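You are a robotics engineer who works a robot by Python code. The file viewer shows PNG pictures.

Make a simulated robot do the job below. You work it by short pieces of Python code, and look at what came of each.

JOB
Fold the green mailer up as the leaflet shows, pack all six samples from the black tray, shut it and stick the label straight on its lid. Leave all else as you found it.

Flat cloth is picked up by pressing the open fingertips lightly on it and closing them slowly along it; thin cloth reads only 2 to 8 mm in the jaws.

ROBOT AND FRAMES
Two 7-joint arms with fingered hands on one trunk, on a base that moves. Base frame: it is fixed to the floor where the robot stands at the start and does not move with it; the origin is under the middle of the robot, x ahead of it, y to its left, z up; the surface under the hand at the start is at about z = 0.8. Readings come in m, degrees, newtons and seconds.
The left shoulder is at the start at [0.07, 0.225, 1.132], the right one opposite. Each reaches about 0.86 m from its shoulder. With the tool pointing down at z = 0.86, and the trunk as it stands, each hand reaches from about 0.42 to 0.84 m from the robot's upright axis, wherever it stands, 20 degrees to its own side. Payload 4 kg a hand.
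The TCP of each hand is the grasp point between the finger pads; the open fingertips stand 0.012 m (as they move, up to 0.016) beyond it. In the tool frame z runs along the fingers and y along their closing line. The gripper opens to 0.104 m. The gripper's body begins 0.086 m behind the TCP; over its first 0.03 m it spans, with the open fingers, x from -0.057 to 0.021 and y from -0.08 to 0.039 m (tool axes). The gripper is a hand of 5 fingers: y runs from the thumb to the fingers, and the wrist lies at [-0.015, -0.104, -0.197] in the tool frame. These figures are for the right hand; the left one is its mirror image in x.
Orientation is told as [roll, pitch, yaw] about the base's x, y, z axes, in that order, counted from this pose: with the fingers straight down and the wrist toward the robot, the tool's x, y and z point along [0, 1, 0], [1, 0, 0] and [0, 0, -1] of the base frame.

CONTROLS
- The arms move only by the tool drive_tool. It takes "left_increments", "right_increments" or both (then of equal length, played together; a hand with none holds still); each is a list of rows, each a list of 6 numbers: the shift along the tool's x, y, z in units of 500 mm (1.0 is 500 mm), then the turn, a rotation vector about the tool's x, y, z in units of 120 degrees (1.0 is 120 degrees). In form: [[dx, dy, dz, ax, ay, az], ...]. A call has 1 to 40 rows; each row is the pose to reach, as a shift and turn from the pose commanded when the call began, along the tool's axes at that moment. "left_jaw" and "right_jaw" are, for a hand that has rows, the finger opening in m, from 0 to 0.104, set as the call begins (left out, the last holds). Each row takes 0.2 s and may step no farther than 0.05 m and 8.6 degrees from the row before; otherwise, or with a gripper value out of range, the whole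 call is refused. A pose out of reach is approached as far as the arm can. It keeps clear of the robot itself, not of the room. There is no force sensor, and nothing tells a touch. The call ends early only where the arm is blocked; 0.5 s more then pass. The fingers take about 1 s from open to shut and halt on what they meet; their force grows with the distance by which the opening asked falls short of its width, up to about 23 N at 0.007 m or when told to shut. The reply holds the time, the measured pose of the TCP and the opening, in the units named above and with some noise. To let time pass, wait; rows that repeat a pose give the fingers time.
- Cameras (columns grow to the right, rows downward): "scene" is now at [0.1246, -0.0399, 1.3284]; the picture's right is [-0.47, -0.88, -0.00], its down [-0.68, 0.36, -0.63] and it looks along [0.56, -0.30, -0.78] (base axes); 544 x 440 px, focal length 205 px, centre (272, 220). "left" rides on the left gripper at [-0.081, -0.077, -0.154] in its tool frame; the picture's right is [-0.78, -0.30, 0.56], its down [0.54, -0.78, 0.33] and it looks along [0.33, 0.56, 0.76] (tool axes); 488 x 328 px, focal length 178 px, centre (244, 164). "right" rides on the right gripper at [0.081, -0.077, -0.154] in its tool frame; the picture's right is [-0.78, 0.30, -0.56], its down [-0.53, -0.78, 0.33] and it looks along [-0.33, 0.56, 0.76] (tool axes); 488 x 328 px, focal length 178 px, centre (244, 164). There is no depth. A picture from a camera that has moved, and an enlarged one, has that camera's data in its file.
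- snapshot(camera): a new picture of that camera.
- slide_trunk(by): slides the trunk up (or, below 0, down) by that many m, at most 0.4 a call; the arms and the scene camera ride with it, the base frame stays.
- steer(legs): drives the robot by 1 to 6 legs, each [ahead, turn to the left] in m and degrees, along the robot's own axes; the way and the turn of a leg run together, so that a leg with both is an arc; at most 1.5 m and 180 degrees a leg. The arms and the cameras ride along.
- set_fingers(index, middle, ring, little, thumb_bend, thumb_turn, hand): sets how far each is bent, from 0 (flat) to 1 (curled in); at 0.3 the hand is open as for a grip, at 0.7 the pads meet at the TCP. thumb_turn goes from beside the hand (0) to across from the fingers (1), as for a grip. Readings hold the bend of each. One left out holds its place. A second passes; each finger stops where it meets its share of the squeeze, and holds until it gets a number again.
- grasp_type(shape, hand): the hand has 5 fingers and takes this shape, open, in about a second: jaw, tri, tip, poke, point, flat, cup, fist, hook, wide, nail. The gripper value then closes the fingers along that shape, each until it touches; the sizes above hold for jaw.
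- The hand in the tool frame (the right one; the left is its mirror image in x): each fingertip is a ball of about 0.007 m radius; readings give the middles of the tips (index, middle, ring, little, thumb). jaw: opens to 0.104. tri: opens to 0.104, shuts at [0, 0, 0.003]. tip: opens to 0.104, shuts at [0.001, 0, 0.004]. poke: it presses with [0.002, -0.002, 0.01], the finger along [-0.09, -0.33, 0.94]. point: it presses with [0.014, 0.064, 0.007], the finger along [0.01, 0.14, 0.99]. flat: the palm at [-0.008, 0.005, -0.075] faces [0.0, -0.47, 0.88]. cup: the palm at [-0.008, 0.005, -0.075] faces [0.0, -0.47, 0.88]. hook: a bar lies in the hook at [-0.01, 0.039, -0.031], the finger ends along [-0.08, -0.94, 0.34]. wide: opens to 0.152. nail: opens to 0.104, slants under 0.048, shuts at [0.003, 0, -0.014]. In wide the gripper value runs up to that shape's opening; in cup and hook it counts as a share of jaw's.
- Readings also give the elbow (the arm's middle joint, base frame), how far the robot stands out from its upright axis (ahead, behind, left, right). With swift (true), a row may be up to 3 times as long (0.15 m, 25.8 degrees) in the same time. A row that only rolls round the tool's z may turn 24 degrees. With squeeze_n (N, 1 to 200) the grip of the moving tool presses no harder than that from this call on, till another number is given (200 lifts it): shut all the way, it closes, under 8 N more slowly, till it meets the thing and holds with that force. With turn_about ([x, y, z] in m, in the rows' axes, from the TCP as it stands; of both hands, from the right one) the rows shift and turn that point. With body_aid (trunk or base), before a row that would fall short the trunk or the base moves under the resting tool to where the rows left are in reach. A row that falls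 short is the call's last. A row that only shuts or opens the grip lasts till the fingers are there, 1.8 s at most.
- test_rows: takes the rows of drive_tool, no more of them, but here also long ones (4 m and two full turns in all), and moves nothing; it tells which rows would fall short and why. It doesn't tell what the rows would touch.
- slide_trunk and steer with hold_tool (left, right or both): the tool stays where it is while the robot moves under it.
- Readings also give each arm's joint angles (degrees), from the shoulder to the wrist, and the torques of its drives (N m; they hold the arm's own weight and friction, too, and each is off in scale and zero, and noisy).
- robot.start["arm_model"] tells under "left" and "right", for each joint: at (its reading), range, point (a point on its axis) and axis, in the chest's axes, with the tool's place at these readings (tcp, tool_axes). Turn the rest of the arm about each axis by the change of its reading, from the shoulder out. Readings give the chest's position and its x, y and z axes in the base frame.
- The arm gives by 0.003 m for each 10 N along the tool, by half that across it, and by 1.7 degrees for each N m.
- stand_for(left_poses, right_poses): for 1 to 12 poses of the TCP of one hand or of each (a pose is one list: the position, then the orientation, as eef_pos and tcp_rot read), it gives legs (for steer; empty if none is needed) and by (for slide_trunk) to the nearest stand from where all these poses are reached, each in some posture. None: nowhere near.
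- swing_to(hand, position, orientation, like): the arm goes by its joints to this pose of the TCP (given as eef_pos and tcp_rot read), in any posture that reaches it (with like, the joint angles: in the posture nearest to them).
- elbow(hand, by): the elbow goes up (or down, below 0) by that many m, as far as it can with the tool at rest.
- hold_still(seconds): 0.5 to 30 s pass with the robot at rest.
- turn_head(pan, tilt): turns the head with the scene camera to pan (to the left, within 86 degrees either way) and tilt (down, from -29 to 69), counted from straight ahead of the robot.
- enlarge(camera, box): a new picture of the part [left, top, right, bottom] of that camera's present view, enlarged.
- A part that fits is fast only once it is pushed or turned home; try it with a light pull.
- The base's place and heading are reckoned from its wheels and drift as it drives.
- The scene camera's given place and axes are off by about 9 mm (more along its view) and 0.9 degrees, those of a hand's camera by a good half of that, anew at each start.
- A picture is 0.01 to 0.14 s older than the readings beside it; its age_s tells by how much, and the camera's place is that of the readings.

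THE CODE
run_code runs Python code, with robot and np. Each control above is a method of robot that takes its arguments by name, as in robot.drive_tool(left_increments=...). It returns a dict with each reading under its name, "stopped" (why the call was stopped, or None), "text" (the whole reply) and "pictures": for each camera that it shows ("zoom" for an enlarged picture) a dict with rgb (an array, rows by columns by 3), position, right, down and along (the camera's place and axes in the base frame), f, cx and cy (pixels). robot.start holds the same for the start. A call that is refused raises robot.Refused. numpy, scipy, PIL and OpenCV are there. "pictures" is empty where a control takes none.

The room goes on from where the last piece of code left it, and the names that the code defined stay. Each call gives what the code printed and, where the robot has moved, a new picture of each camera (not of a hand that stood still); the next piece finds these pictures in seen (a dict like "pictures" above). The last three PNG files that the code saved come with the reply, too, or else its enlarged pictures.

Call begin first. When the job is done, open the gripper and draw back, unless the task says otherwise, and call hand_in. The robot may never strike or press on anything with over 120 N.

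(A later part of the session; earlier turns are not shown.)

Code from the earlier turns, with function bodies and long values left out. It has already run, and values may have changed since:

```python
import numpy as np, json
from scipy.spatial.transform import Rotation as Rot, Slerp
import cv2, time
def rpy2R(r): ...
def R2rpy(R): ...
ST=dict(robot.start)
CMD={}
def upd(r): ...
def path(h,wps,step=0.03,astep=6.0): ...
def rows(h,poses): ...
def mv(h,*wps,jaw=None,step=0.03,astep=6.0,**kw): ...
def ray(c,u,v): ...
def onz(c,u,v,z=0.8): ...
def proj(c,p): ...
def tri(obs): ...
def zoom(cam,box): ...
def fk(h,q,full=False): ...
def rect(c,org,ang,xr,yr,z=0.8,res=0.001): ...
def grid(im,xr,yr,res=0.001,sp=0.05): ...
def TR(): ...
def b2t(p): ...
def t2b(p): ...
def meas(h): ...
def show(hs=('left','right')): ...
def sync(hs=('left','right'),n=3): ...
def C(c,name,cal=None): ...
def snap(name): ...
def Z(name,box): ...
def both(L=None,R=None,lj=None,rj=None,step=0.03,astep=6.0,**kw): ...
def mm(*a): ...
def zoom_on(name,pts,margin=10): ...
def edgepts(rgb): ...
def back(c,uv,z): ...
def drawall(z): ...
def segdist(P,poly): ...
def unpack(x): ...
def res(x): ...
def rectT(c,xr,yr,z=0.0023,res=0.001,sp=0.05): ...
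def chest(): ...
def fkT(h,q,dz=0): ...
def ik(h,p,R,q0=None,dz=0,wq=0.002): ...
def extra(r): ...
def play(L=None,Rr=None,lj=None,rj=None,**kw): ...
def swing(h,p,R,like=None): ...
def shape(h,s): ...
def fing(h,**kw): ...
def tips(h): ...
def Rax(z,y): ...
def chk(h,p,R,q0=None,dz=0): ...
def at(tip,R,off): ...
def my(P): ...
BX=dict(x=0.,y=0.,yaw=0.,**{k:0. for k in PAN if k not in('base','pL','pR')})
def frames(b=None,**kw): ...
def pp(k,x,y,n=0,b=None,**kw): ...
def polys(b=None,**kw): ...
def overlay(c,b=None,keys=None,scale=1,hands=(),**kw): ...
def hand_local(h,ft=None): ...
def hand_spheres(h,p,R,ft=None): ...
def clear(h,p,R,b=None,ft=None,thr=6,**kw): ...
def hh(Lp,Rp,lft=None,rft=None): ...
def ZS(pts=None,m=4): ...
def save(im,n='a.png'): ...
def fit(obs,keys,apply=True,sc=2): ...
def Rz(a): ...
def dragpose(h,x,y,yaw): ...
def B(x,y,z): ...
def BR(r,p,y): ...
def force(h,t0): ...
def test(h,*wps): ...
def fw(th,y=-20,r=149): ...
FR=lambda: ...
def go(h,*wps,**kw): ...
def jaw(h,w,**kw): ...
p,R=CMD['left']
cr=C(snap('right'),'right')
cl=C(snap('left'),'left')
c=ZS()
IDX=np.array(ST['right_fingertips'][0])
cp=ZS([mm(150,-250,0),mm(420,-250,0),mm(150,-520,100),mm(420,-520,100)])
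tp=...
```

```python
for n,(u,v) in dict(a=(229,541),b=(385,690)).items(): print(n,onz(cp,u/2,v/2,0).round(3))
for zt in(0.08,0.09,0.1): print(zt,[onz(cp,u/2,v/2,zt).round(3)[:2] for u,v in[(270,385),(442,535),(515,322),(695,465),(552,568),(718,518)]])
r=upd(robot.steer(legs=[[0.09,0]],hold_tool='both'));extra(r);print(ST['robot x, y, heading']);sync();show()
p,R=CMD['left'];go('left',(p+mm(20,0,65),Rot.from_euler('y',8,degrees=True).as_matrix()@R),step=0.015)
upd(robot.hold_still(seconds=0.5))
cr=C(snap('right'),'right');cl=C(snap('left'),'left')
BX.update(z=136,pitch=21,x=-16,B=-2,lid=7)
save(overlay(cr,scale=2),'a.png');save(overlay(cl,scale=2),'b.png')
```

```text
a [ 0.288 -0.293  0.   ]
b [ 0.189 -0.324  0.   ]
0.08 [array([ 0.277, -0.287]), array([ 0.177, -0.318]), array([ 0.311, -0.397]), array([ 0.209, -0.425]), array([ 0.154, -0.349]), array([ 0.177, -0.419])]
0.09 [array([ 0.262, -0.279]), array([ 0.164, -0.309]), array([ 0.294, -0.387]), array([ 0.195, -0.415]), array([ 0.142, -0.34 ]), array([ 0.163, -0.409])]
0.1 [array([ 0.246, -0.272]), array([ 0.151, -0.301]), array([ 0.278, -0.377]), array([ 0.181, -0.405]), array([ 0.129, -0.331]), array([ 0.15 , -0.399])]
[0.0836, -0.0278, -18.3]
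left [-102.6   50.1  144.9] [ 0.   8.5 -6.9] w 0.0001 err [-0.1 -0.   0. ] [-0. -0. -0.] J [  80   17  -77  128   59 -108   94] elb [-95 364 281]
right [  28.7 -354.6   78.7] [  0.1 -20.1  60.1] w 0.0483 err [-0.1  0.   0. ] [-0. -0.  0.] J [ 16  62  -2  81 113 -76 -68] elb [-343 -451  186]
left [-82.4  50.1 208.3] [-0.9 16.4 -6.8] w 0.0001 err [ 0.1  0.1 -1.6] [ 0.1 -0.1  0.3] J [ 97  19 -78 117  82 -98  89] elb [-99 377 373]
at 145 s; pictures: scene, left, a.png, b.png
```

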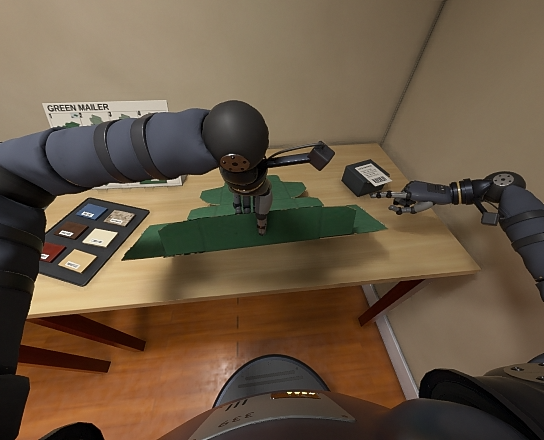

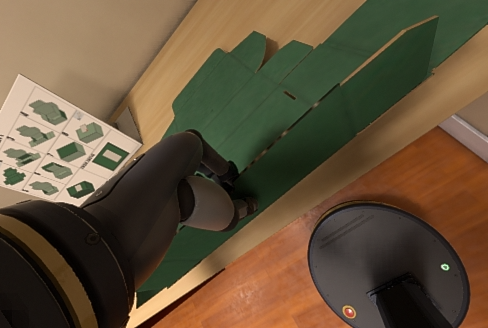

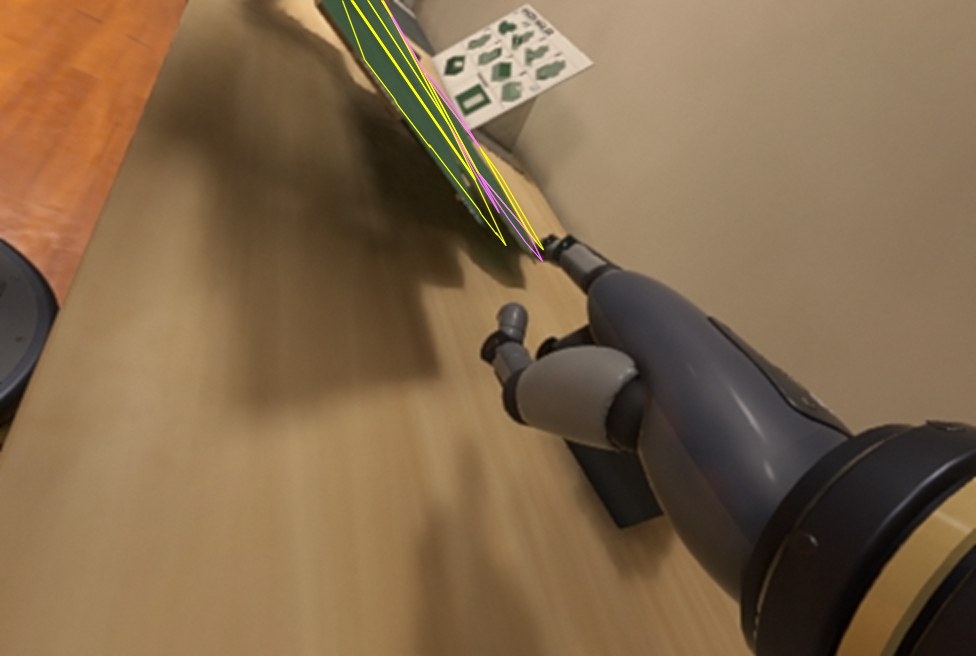

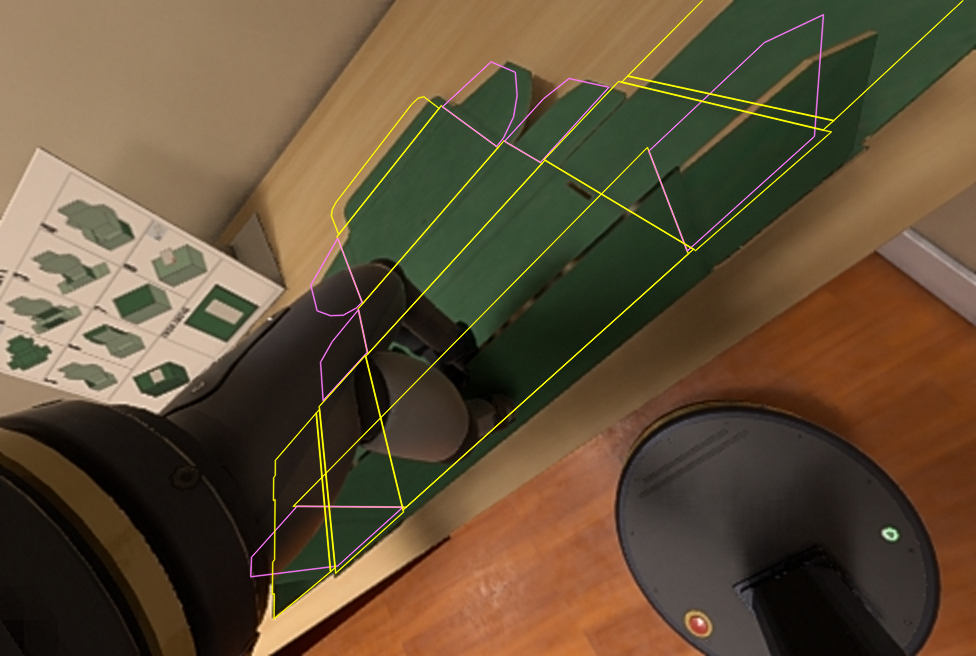

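```python
cs=C(seen['scene'],'scene')
fit([(cl,'wR',290,-187.5,510,63),(cl,'wR',231,-187.5,531,69),(cl,'eBR',145,-200,589,82),(cl,'eBR',84,-200,625,93),(cl,'eFR',-145,-200,877,33),(cl,'base',43,-120,580,191),(cl,'T',392,-104,432,97),(cl,'IL',-75.5,294,273,618),
(cr,'IR',75.5,-294,481,222),(cr,'wR',290,-187.5,527,252),(cs,'IR',-75.5,-294,776,458),(cs,'IL',-75.5,294,242,521)],['x','y','z','yaw','pitch','roll','B','lid','F'])
for a in[('eBR',84,-200),('eBR',145,-200),('B',162,-122),('wR',198,-167),('wR',231,-187),('wR',290,-187),('T',397,0),('IR',75,-294),('IR',-75,-294)]: print(a,(pp(*a)*1000).round())
PRN=np.array([mm(*(np.array([189,-324,0])+a*np.array([99,31,0])+b*np.array([33,-108,0])+[0,0,z_])) for a in np.linspace(0,1,6) for b in np.linspace(0,1,6) for z_ in(0,40,80)]+[mm(154,-349,80),mm(165,-384,80),mm(177,-419,80)])
def obst(h,p,R,ft=None,pts=None):
    R=np.array(R,float); R=rpy2R(R) if R.shape==(3,) else R
    S,r,nm=hand_spheres(h,p,R,ft);pts=PRN if pts is None else pts;d=np.linalg.norm(S[:,None]-pts,axis=2)-r[:,None];i=np.unravel_index(d.argmin(),d.shape)[0];return round(d.min()*1000),nm[i]
for pit in(-10,-5,0):
  for yaw in(75,90):
    tp=pp('wR',200,-128);tp[2]=0.016
    P=at(tp,[0,pit,yaw],IDX);print(pit,yaw,clear('right',*P,thr=8),obst('right',*P));chk('right',*P)
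print(tp)
```

```text
{'x': -29.6, 'y': 58.4, 'z': 137.8, 'yaw': 1.8, 'pitch': 24.1, 'roll': -0.8, 'B': 1.9, 'lid': 4.5, 'F': 83.0} res [-1.0, -2.0, 2.0, 4.0, -1.0, 0.0, 4.0, 3.0, -0.0, 1.0, -3.0, 4.0, 3.0, -0.0, -1.0, 0.0, 7.0, 2.0, 10.0, 9.0, 3.0, 0.0, -6.0, 3.0]
('eBR', 84, -200) [  55. -139.  107.]
('eBR', 145, -200) [ 111. -137.   84.]
('B', 162, -122) [124. -59.  77.]
('wR', 198, -167) [ 160. -103.   67.]
('wR', 231, -187) [ 192. -122.   57.]
('wR', 290, -187) [ 248. -120.   39.]
('T', 397, 0) [343.  71.   4.]
('IR', 75, -294) [  48. -233.  108.]
('IR', -75, -294) [ -89. -238.  169.]
-10 75 {'cam-IR': -17, 'mid-table': 1, 'ring-table': 3, 'lit-table': 7, 'thumb-table': 2} (56, 'wrist')
right [ 49  32 -38  59  91 -74 -70] err 0.0 elb [-181. -330.  155.] wr [ 127. -288.  155.]
-10 90 {'palm-wR': 7, 'mid-table': 1, 'ring-table': 3, 'lit-table': 7, 'thumb-table': 2} (39, 'wrist')
right [ 62  19 -33  27  85 -89 -96] err 0.0 elb [-120. -262.  199.] wr [ 186. -289.  155.]
-5 75 {'cam-IR': 0, 'mid-table': 7, 'thumb-table': 8} (73, 'wrist')
right [ 49  31 -35  61  83 -78 -66] err 0.0 elb [-176. -323.  154.] wr [ 131. -276.  174.]
-5 90 {'idx-wR': 5, 'mid-wR': 6, 'palm-wR': 4, 'ring-wR': 6, 'mid-table': 7, 'thumb-table': 8} (59, 'wrist')
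right [ 62  21 -36  34  82 -88 -90] err 0.0 elb [-123. -269.  196.] wr [ 186. -276.  174.]
0 75 {'idx-wR': 6} (90, 'wrist')
right [ 51  30 -34  63  77 -81 -62] err 0.0 elb [-169. -316.  157.] wr [ 134. -261.  192.]
0 90 {'idx-wR': 0, 'mid-wR': 2, 'palm-wR': 3, 'ring-wR': 3} (79, 'wrist')
right [ 62  22 -38  39  79 -89 -85] err 0.0 elb [-124. -272.  198.] wr [ 186. -261.  192.]
[ 0.16019113 -0.0635896   0.016     ]
at 145 s; pictures: none, as the robot has not moved
```

```python
def chkpath(h,wps,thr=5,ft=None,other=True,**kw):
    worst={};oh=(999,);ob=(999,)
    for p,R in path(h,wps,0.012,4):
        for k,v in clear(h,p,R,ft=ft,thr=thr,**kw).items(): worst[k]=min(worst.get(k,99),v)
        if other: oh=min(oh,hh((p,R),meas('right'),lft=ft) if h=='left' else hh(meas('left'),(p,R),rft=ft))
        if h=='right': ob=min(ob,obst(h,p,R,ft))
    print('path',worst,'other hand',oh,'printer',ob,'test',test(h,*wps))
w=[at(mm(130,-270,110),[0,0,72],IDX),at(mm(165,-200,50),[0,0,80],IDX),at(mm(168,-150,18),[0,-3,82],IDX),at(mm(168,-72,16),[0,-3,82],IDX)]
chkpath('right',w)
```

```text
path {} other hand (279, 'idx', 'cam') printer (2, 'lit') test None
at 145 s; pictures: scene
```

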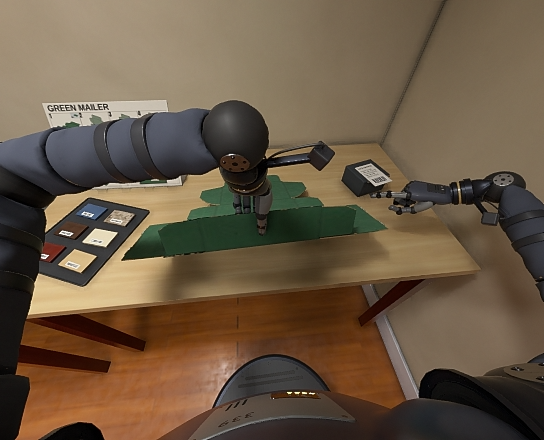

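```python
w=[at(mm(80,-290,190),[0,-5,66],IDX),at(mm(150,-200,150),[0,0,78],IDX),at(mm(160,-160,60),[0,0,80],IDX),at(mm(166,-130,18),[0,-3,82],IDX),at(mm(168,-72,16),[0,-3,82],IDX)]
chkpath('right',w)
go('right',*w[:-1])
cr=C(snap('right'),'right');save(overlay(cr,scale=2),'a.png')
go('right',w[-1],step=0.015)
cr=C(snap('right'),'right');save(overlay(cr,scale=2),'b.png')
```

```text
path {} other hand (279, 'idx', 'cam') printer (31, 'wrist') test None
right [ 165.1 -222.6   -8.3] [-0.  -2.8 81.9] w 0.0483 err [ 0.7  0.2 -0.2] [-0.2  0.  -0.1] J [ 59  29 -34  40  83 -88 -85] elb [-148 -311  191]
right [ 166.6 -164.8  -10.5] [-0.  -2.8 81.9] w 0.0483 err [ 0.2  0.1 -0.4] [-0.2  0.  -0.1] J [ 57  26 -36  46  82 -84 -78] elb [-143 -293  181]
at 150 s; pictures: scene, right, a.png, b.png
```

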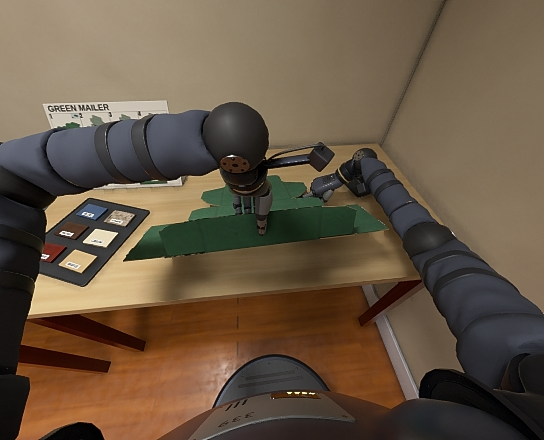

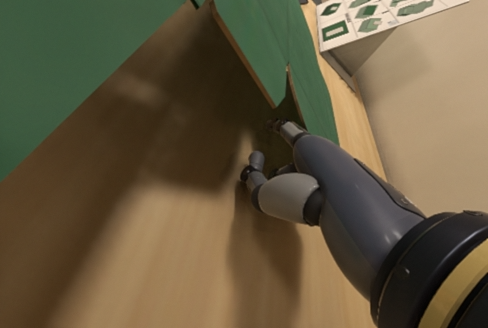

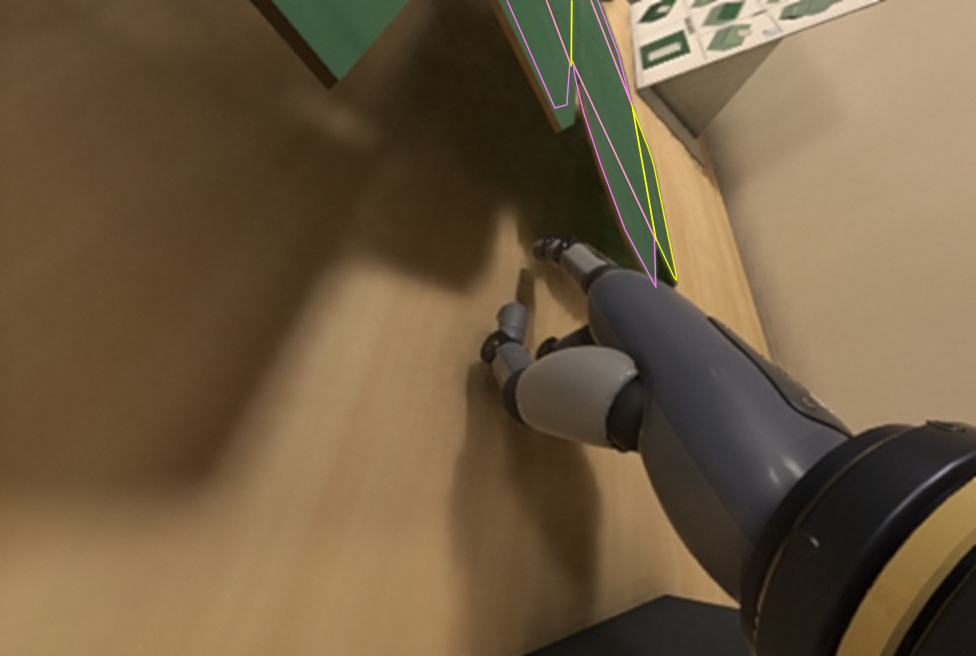

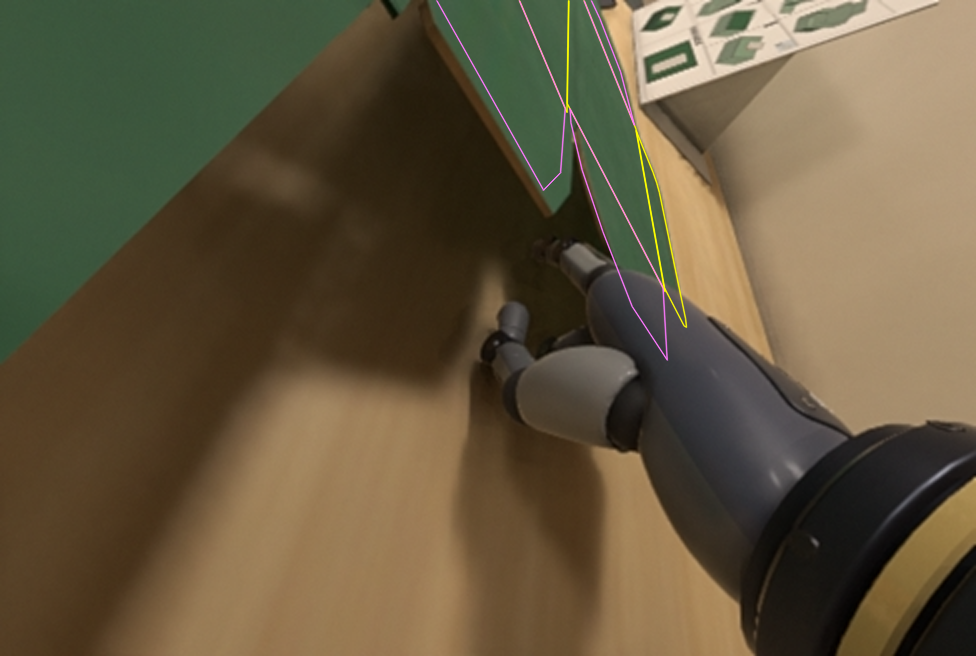

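```python
w=[at(mm(170,-62,34),[0,-17,82],IDX),at(mm(170,-42,36),[0,-18,82],IDX)]
chkpath('right',w,thr=8)
go('right',*w,step=0.012)
go('left',(mm(-98,50,150),[0,9,-4]),(mm(-108,50,90),[0,3,-2]),(mm(-111,50,56),[0,0,0]),step=0.015)
upd(robot.hold_still(seconds=0.5))
cr=C(snap('right'),'right');cl=C(snap('left'),'left')
BX.update(x=-30,y=53,z=0,pitch=0,roll=0,B=22,lid=0,F=91)
save(overlay(cr,scale=2),'a.png');save(overlay(cl,scale=2),'b.png')
```

```text
path {'idx-wR': -6, 'cam-IR': -5, 'mid-wR': -3, 'palm-wR': -4, 'ring-wR': -4, 'lit-wR': 5} other hand (278, 'idx', 'idx') printer (29, 'wrist') test None
right [ 170.8 -124.2  -10.9] [  0.  -17.8  82. ] w 0.0496 err [1.1 0.9 2.1] [-0.2  0.   0. ] J [ 54  22 -29  42  90 -82 -85] elb [-148 -281  167]
left [-112.1   51.7   54.7] [ 0.2 -0.3 -0.2] w 0.0001 err [-1.1  1.7 -1.3] [ 0.2 -0.3 -0.2] J [  85   13 -104  131   44 -100  118] elb [-90 345 300]
at 155 s; pictures: scene, right, left, a.png, b.png
```

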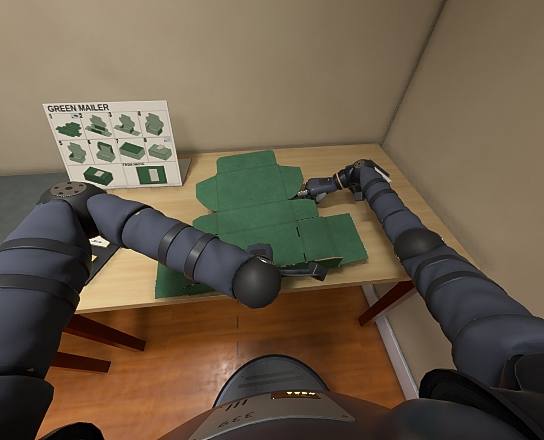

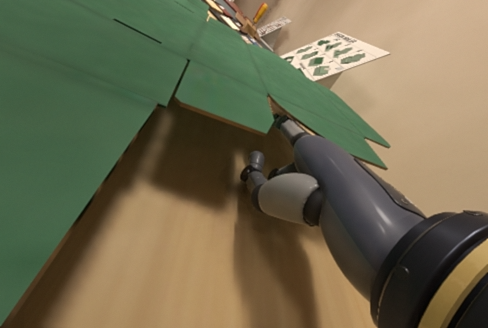

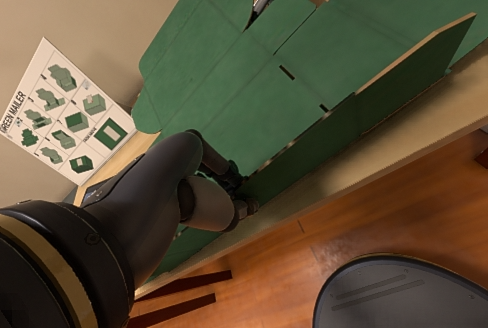

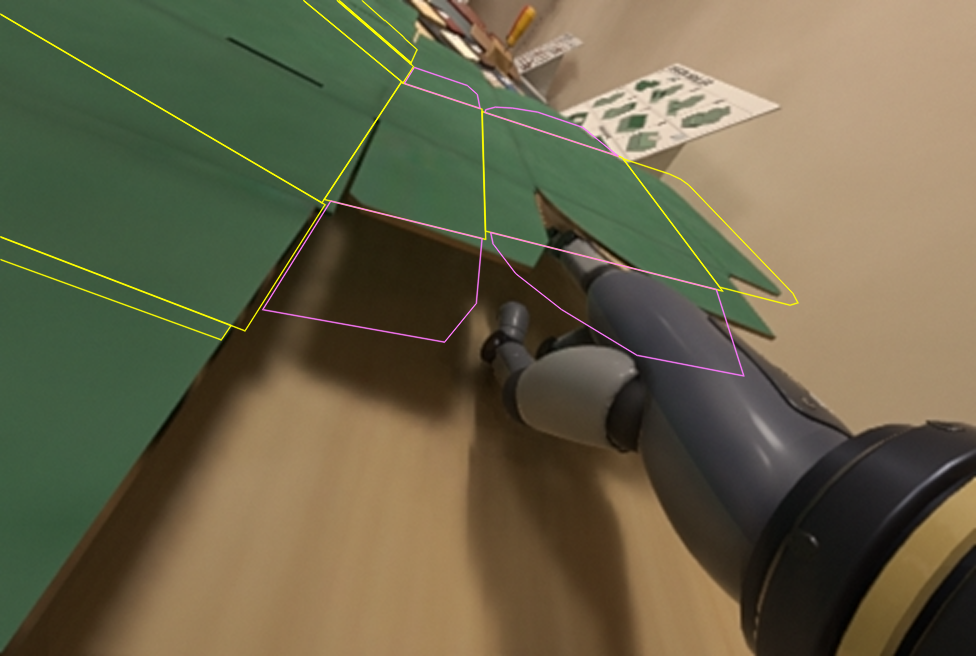

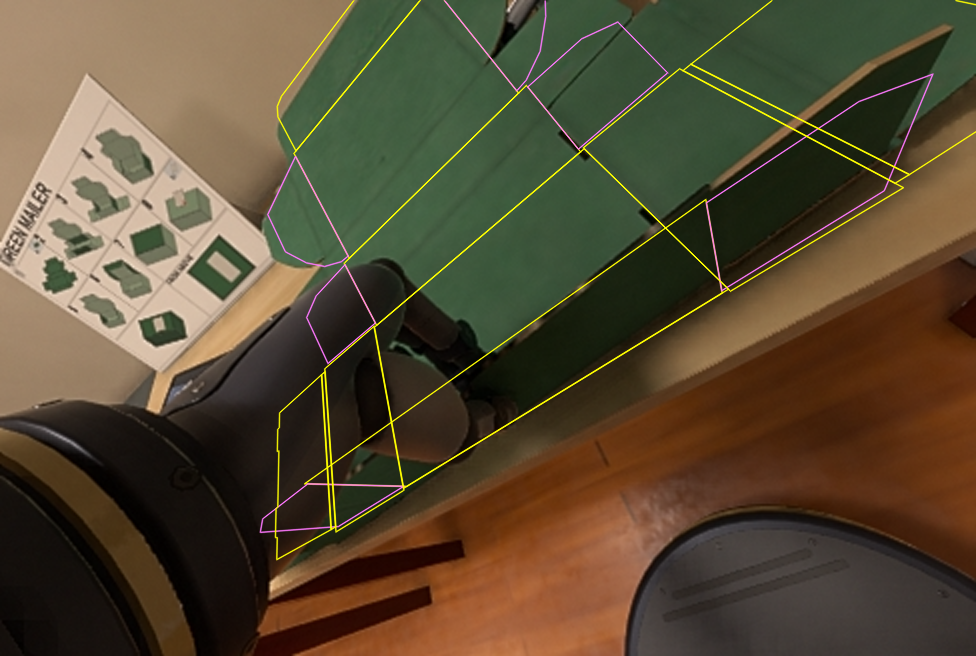

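```python
cs=C(seen['scene'],'scene')
fit([(cl,'base',43,-120,573,145),(cl,'base',-43,-120,648,217),(cl,'eFR',-145,-200,950,27),(cl,'B',162,-120,494,57),
(cr,'eBR',145,-200,530,263),(cr,'eBR',84,-200,352,192),(cr,'wR',290,-187.5,773,336),(cr,'B',162,-120,537,189),(cr,'SR',82.5,-208,331,210),
(cs,'T',392,104,438,316),(cs,'T',392,-104,544,302),(cs,'IR',75.5,-294,704,428),(cs,'IR',-75.5,-294,736,516),(cs,'IL',-75.5,294,312,594)],['x','y','z','yaw','pitch','roll','B','lid','F','SR','SL','wR'])
for a in[('B',162,-122),('wR',198,-167),('wR',231,-187),('wR',290,-187),('lid',240,-114),('T',397,0),('base',81,-126),('base',81,126),('base',-81,126)]: print(a,(pp(*a)*1000).round())
print(tips('right')[0],clear('right',*meas('right')))
save(overlay(cs,scale=2),'a.png')
```

```text
{'x': -28.3, 'y': 58.9, 'z': 24.2, 'yaw': 3.8, 'pitch': -8.6, 'roll': -3.7, 'B': 4.0, 'lid': 0.2, 'F': 88.0, 'SR': -1.4, 'SL': -1.7, 'wR': 1.3} res [-3.0, -0.0, 4.0, 10.0, 1.0, -2.0, -5.0, 5.0, 4.0, 1.0, -4.0, 0.0, 4.0, 5.0, -2.0, -0.0, 3.0, -1.0, -1.0, 1.0, 2.0, -1.0, -7.0, 1.0, -1.0, 2.0, -0.0, 0.0]
('B', 162, -122) [137. -52.  63.]
('wR', 198, -167) [175. -94.  75.]
('wR', 231, -187) [ 208. -112.   84.]
('wR', 290, -187) [ 265. -108.   97.]
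('lid', 240, -114) [213. -38.  80.]
('T', 397, 0) [359.  86. 107.]
('base', 81, -126) [ 59. -61.  46.]
('base', 81, 126) [ 44. 190.  29.]
('base', -81, 126) [-115.  179.    5.]
[ 0.17143644 -0.04072246  0.04211475] {'idx-wR': 1}
at 155 s; pictures: a.png
```

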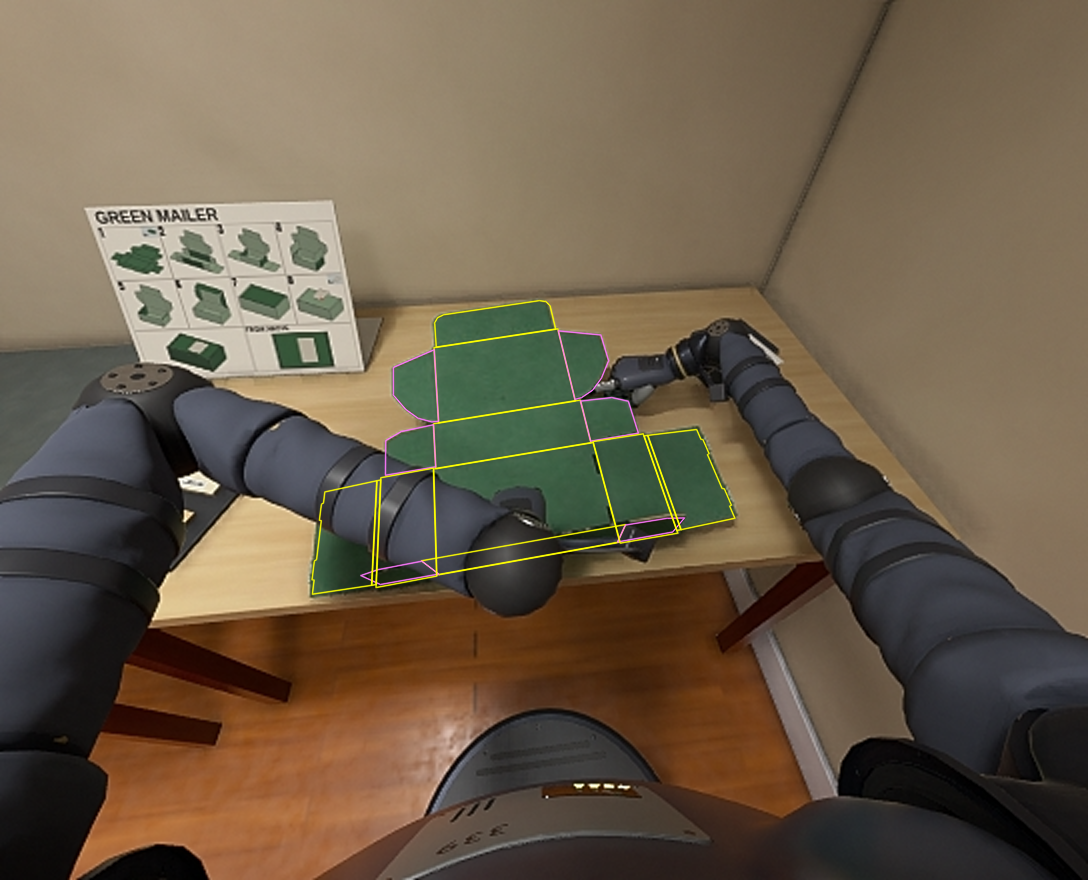

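```python
w=[at(mm(174,-18,50),[0,-25,82],IDX)]
chkpath('right',w,thr=8)
go('right',*w,step=0.008)
jaw('left',0.06)
p,R=CMD['left'];go('left',(p+mm(0,0,85),R),(mm(-70,130,170),[0,-10,-45]),(mm(-45,170,130),[0,-20,-88]))
shape('left','flat');print(ST['left_fingertips'],ST['left_bend'])
cr=C(snap('right'),'right');cl=C(snap('left'),'left')
c=ZS();save(overlay(c,scale=2),'a.png')
```

```text
path {'idx-wR': -6, 'idx-lid': -1, 'mid-wR': 0, 'palm-wR': -2, 'ring-wR': 2, 'lit-wR': 6} other hand (247, 'idx', 'idx') printer (29, 'wrist') test None
right [176.3 -93.6  -8.8] [  0.2 -25.2  81.9] w 0.0511 err [ 1.6  0.9 -0.1] [ 0.2  0.2 -0. ] J [ 54  19 -27  38  95 -81 -89] elb [-145 -264  160]
left w 0.0598 [0.47, 0.47, 0.47, 0.47, 0.48, 1.0]
left [-45.5 170.5 128.3] [  0.2 -20.3 -87.9] w 0.0598 err [-0.5  0.5 -1.7] [-0.3 -0.2  0.2] J [ 79  62 -87 114 128 -44 -58] elb [-246  568  303]
[[-0.012, 0.0944, -0.0228], [0.0111, 0.1012, -0.0154], [0.0319, 0.0913, -0.0172], [0.0541, 0.0743, -0.0348], [-0.0459, 0.0543, -0.0466]] [0.01, 0.04, 0.06, 0.04, 0.33, 0.04]
at 164 s; pictures: scene, right, left, a.png
```

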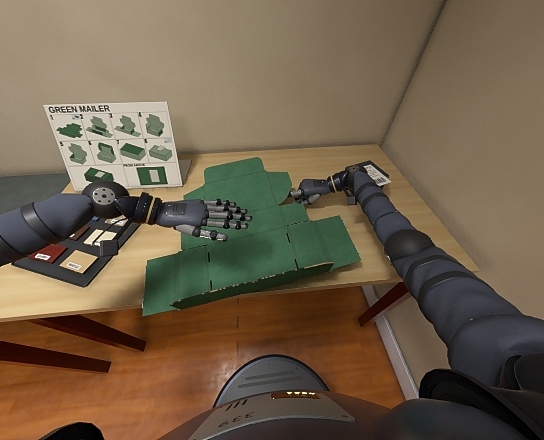

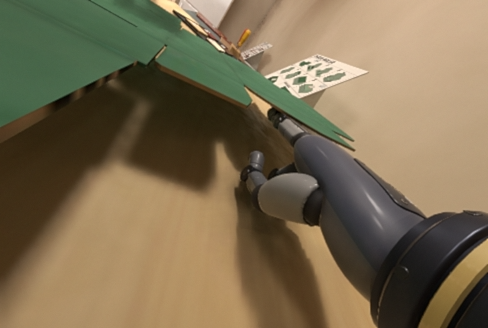

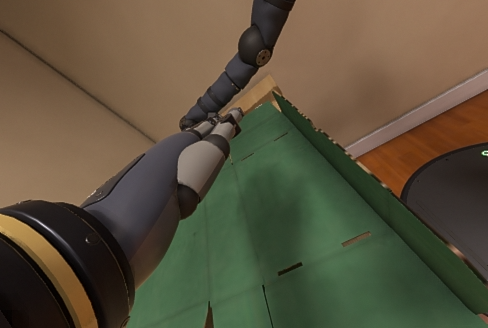

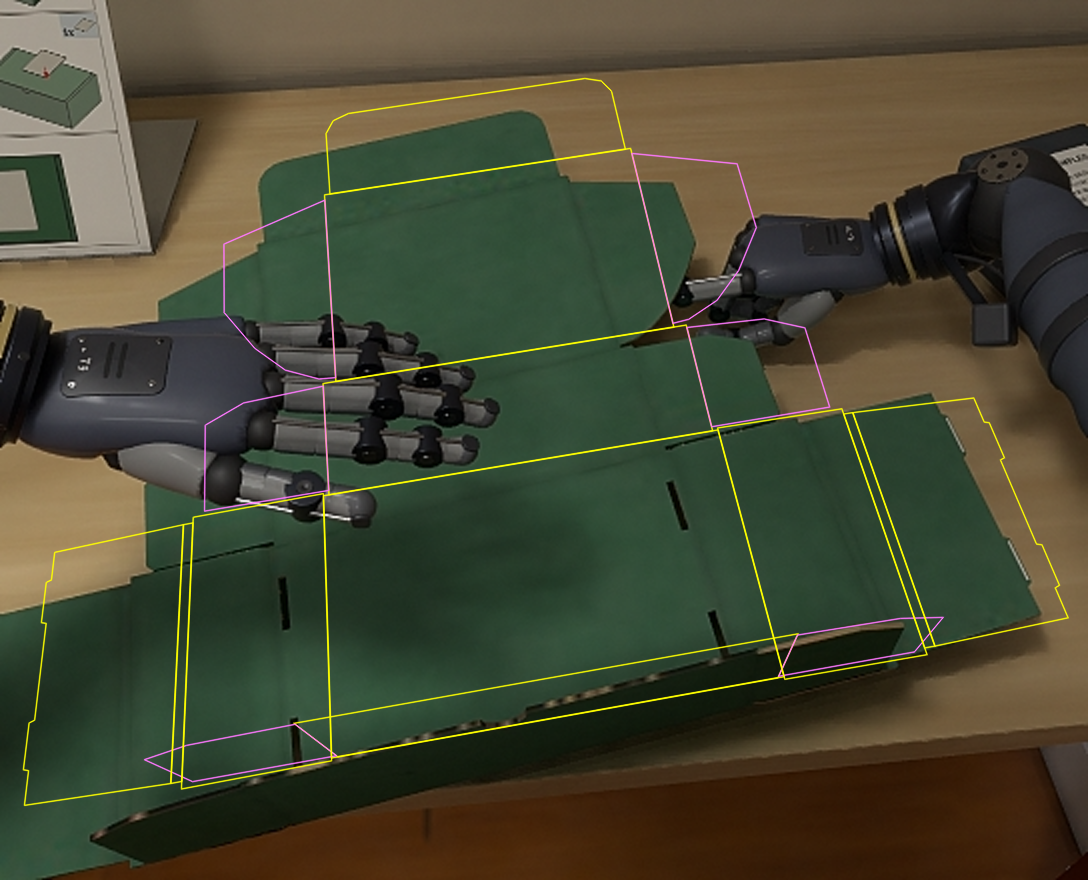

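```python
fit([(c,'base',43,-120,678,505),(c,'base',43,120,285,603),(c,'IR',75.5,-294,932,394),(c,'IR',-75.5,-294,1038,616),(c,'eFR',-145,-200,903,627),(c,'eFL',-145,200,92,838),(c,'wR',290,-187.5,673,183),(c,'wL',290,187.5,160,301),(c,'T',392,-104,540,114),
(cl,'base',43,120,580,538),(cl,'base',-43,120,713,478),(cr,'wR',290,-187.5,708,300),(cr,'eBR',145,-200,497,205),(cr,'eBR',84,-200,313,125)],['x','y','z','yaw','pitch','roll','B','lid','F','SR','SL','wR'])
for a in[('B',162,-122),('wR',198,-167),('wR',231,-187),('lid',240,-114),('base',81,-126),('base',81,126),('base',-81,126),('base',-81,-126)]: print(a,(pp(*a)*1000).round())
flat=dict(z=0,pitch=0,roll=0,SL=0,SR=0,wR=0,lid=0,F=91)
LM=np.array(ST['left_fingertips'][1])
for pit in(-22,-17,-12):
  for yaw in(-90,-100):
    P=at(B(-5,-10,9.5),BR(0,pit,yaw),LM);print(pit,yaw,((np.array(ST['left_fingertips'])@P[1].T+P[0])[:,2]*1000).round(),clear('left',*P,thr=10,**dict(flat,B=130)));chk('left',*P)
```

```text
{'x': -53.2, 'y': 84.9, 'z': 23.9, 'yaw': 7.9, 'pitch': -8.9, 'roll': -5.5, 'B': 3.0, 'lid': -3.9, 'F': 92.1, 'SR': 0.6, 'SL': -1.7, 'wR': 3.1} res [1.0, 2.0, -1.0, 1.0, -0.0, 0.0, 3.0, 2.0, 1.0, 0.0, -1.0, -1.0, 2.0, -1.0, -1.0, -0.0, -5.0, 1.0, 1.0, 1.0, 0.0, 2.0, 2.0, 2.0, 4.0, 2.0, -1.0, -1.0]
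('B', 162, -122) [119. -13.  66.]
('wR', 198, -167) [160. -53.  78.]
('wR', 231, -187) [194. -68.  86.]
('lid', 240, -114) [195.   5.  76.]
('base', 81, -126) [ 41. -29.  50.]
('base', 81, 126) [ 11. 220.  26.]
('base', -81, 126) [-148.  198.    1.]
('base', -81, -126) [-117.  -51.   24.]
-22 -90 [14. 10.  7. 17. 21.] {'idx-base': 4, 'mid-base': 0, 'ring-base': -2, 'lit-base': 8, 'palm-B': -2, 'lit-B': 1, 'cam-eFL': 1, 'palm-eBL': -9, 'wrist-eBL': 0, 'palm-lid': 2, 'palm-wL': -2, 'wrist-wL': -8, 'idx-table': 7, 'mid-table': 3, 'ring-table': 0}
left [ 53  59 -88 110 122 -26 -73] err 0.0 elb [-264.  558.  221.] wr [-89. 331. 101.]
-22 -100 [14. 10.  7. 17. 21.] {'idx-base': 4, 'mid-base': 0, 'ring-base': -2, 'lit-base': 8, 'palm-B': -15, 'ring-B': 6, 'lit-B': -9, 'cam-eFL': 9, 'palm-eBL': -20, 'wrist-eBL': -22, 'palm-lid': 1, 'palm-wL': -4, 'wrist-wL': -1, 'idx-table': 7, 'mid-table': 3, 'ring-table': 0}
left [ 56  54 -88 101 130 -39 -85] err 0.0 elb [-240.  542.  218.] wr [-43. 333. 101.]
-17 -90 [15. 10.  8. 20. 26.] {'idx-base': 5, 'mid-base': 0, 'ring-base': -1, 'palm-B': -9, 'lit-B': -3, 'palm-eBL': -10, 'wrist-eBL': 7, 'palm-lid': -8, 'lit-lid': 5, 'palm-wL': -17, 'wrist-wL': -25, 'idx-table': 8, 'mid-table': 3, 'ring-table': 1}
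left [ 64  58 -98 112 114 -24 -61] err 0.0 elb [-246.  558.  249.] wr [-87. 322. 123.]
-17 -100 [15. 10.  8. 20. 26.] {'idx-base': 5, 'mid-base': 0, 'ring-base': -1, 'palm-B': -15, 'ring-B': 1, 'lit-B': -10, 'palm-eBL': -17, 'thumb-eBL': 8, 'wrist-eBL': -7, 'palm-lid': -8, 'ring-lid': 8, 'palm-wL': -18, 'thumb-wL': 6, 'wrist-wL': -9, 'idx-table': 8, 'mid-table': 3, 'ring-table': 1}
left [ 62  54 -93 104 124 -38 -75] err 0.0 elb [-231.  544.  237.] wr [-44. 324. 123.]
-12 -90 [15. 10.  9. 23. 30.] {'idx-base': 6, 'mid-base': 0, 'ring-base': 0, 'ring-B': 8, 'palm-B': -13, 'lit-B': -7, 'palm-eBL': -2, 'palm-lid': -16, 'ring-lid': 8, 'lit-lid': -4, 'palm-wL': -22, 'wrist-wL': -34, 'idx-table': 8, 'mid-table': 3, 'ring-table': 2}
left [  69   58 -102  115  102  -26  -46] err 0.0 elb [-237.  556.  263.] wr [-86. 312. 145.]
-12 -100 [15. 10.  9. 23. 30.] {'idx-base': 6, 'mid-base': 0, 'ring-base': 0, 'palm-B': -16, 'ring-B': -4, 'lit-B': -9, 'palm-eBL': -6, 'wrist-eBL': 9, 'palm-lid': -15, 'ring-lid': 0, 'lit-lid': 6, 'palm-wL': -22, 'thumb-wL': -5, 'wrist-wL': -8, 'cam-wL': 0, 'idx-table': 8, 'mid-table': 3, 'ring-table': 2}
left [ 68  54 -97 106 116 -38 -66] err 0.0 elb [-222.  543.  254.] wr [-44. 313. 145.]
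at 164 s; pictures: none, as the robot has not moved
```

```python
Rl=BR(0,-26,-88)
print(((np.array(ST['left_fingertips'])@Rl.T+at(B(-8,-10,9.5),Rl,LM)[0])[:,2]*1000).round(),clear('left',*at(B(-8,-10,9.5),Rl,LM),thr=10,**dict(flat,B=128)))
w=[at(B(-8,-10,90),Rl,LM),at(B(-8,-10,45),Rl,LM)];chkpath('left',w)
go('left',*w);upd(robot.hold_still(seconds=0.5));t0=np.array(ST['left_joint torques'])
for z_ in(25,13,7,2):
    go('left',at(B(-8,-10,z_),Rl,LM),step=0.008);print((tips('left')[:,2]*1000).round(1),ST['left_bend'],force('left',t0).round(1))
cr=C(snap('right'),'right');cl=C(snap('left'),'left')
BX.update(flat);BX['B']=28
c=ZS();save(overlay(c,scale=2),'a.png')
```

```text
[13. 10.  7. 15. 17.] {'idx-base': 4, 'mid-base': 0, 'ring-base': -3, 'lit-base': 6, 'thumb-base': 8, 'thumb-F': 6, 'lit-B': 9, 'cam-eFL': 0, 'palm-eBL': 6, 'wrist-wL': 10, 'idx-table': 6, 'mid-table': 3, 'ring-table': 0, 'lit-table': 8, 'thumb-table': 10}
path {} other hand (230, 'lit', 'idx') printer (999,) test None
left [-86.4 154.4 -13.5] [ -0.2 -26.2 -79.9] w 0.0 err [-1.2 -0.5 -0.3] [-0.2  0.1  0.1] J [ 55  62 -90 114 129 -22 -77] elb [-275  569  234]
left [-86.5 155.  -33.8] [ -0.1 -26.1 -79.9] w 0.0 err [-1.3  0.1 -0.6] [-0.1  0.1  0.2] J [ 52  60 -88 112 130 -22 -81] elb [-274  562  221]
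[31.  29.7 31.  31.8 32.8] [0.0, 0.0, 0.0, 0.01, 0.7, 0.0] [ 1.5 -1.3 -1. ]
left [-84.7 154.1 -48.5] [ -0.2 -26.  -79.9] w 0.0 err [ 0.5 -0.9 -3.3] [-0.   0.2  0.1] J [ 49  59 -87 109 131 -23 -84] elb [-275  561  211]
[16.2 14.9 16.1 16.9 18.1] [0.0, 0.0, 0.0, 0.01, 0.7, 0.0] [0.2 0.5 1.6]
left [-84.3 156.4 -54.4] [ -0.2 -26.  -79.9] w 0.0 err [ 0.8  1.5 -3.2] [-0.   0.2  0.1] J [ 48  59 -86 109 132 -23 -85] elb [-276  555  207]
[10.3  9.  10.2 11.  12.2] [0.0, 0.0, 0.0, 0.01, 0.7, 0.0] [0.2 0.  0.9]
left [-85.7 155.8 -56.6] [ -0.4 -26.3 -79.8] w 0.0 err [-0.5  0.9 -0.4] [-0.4  0.3  0.1] J [ 47  58 -85 108 132 -23 -86] elb [-279  557  204]
[ 8.9  8.   8.9  8.9 10.2] [0.0, 0.0, 0.0, 0.01, 0.7, 0.0] [ 2.  -0.7  3.5]
at 171 s; pictures: scene, right, left, a.png
```

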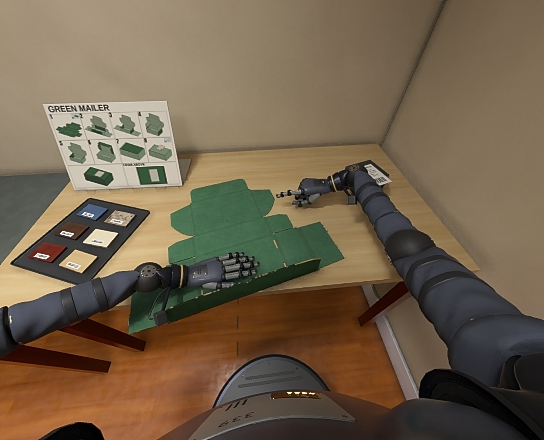

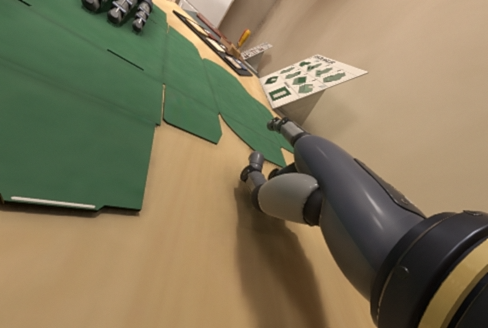

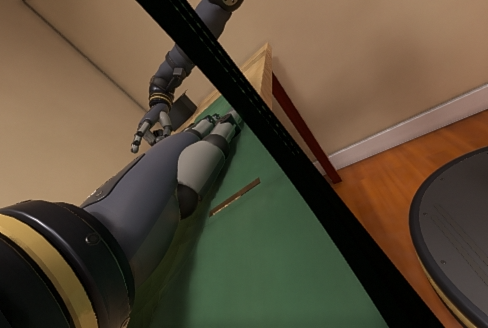

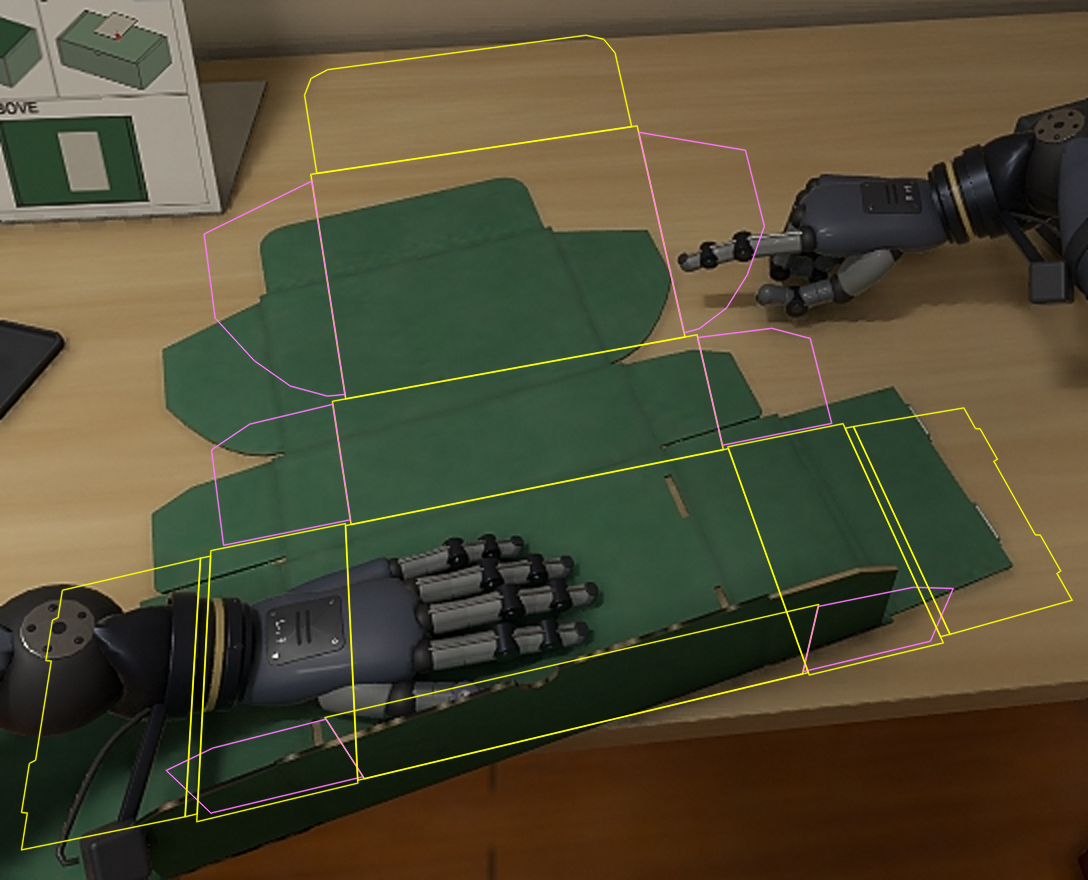

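```python
BX['B']=0
fit([(c,'base',43,-120,678,496),(c,'IR',75.5,-294,893,388),(c,'IR',-75.5,-294,1011,565),(c,'eFR',-145,-200,896,568),(c,'wR',290,-187.5,648,231),(c,'wL',290,187.5,163,350),(c,'eBL',84,200,155,591)],['x','y','yaw','F'])
c=ZS([B(-100,300,0),B(100,300,0),B(-100,50,100),B(100,50,100)],10);save(overlay(c,scale=2,keys=['eFL','F','SL']),'a.png');print(clear('left',*meas('left')))
```

```text
{'x': -60.1, 'y': 115.8, 'yaw': 14.0, 'F': 89.9} res [-1.0, -1.0, -0.0, -0.0, 0.0, 1.0, 1.0, -1.0, 0.0, -1.0, 0.0, -2.0, -1.0, 2.0]
{'idx-base': -1, 'palm-base': 2, 'mid-base': -1, 'ring-base': -1, 'lit-base': 0, 'thumb-base': 1, 'cam-eFL': -19, 'thumb-SL': 3, 'idx-table': 2, 'palm-table': 5, 'mid-table': 1, 'ring-table': 2, 'lit-table': 2, 'thumb-table': 3}
at 171 s; pictures: a.png
```

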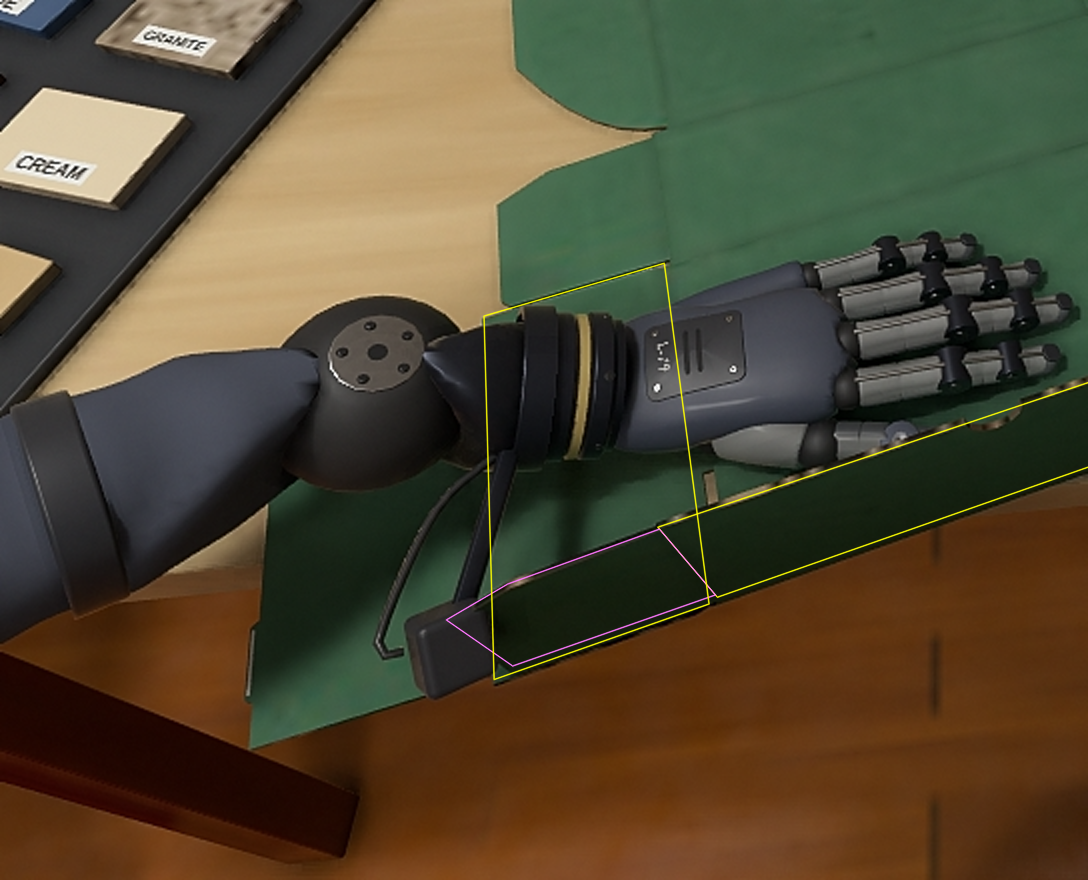

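```python
p,R=CMD['left'];go('left',(p+mm(0,0,90),R),at(mm(60,330,160),[0,-20,-72],LM))
p,R=CMD['right'];w=[(p+mm(-20,20,110),rpy2R([0,-15,70])),(B(-70,-30,190),BR(0,-10,20))];chkpath('right',w);go('right',*w)
shape('right','jaw');go('right',(B(-81,0,135),BR(0,0,0)),jaw=0.05)
sync()
c=ZS();save(overlay(c,scale=2),'a.png')
```

```text
left [ 24.1 413.9 112.4] [ -0.1 -20.3 -71.9] w 0.0 err [2.4 1.9 1.5] [-0.3 -0.   0.1] J [ 72  76 -80  85 144 -64 -82] elb [-323  598  305]
path {} other hand (217, 'idx', 'idx') printer (43, 'wrist') test None
right [-121.1   68.9  189.7] [  0.1 -10.   34.2] w 0.0483 err [-0.3 -0.9 -0.3] [0.1 0.1 0.2] J [  59   18  -55  144   40 -110   58] elb [-127 -248  178]
right [-139.3   96.3  132.2] [-0.4 -0.1 13.9] w 0.0458 err [-0.6  0.1 -2.8] [-0.4 -0.2 -0.1] J [  73   11  -79  136   44 -115   94] elb [ -94 -205  237]
at 182 s; pictures: scene, right, left, a.png
```

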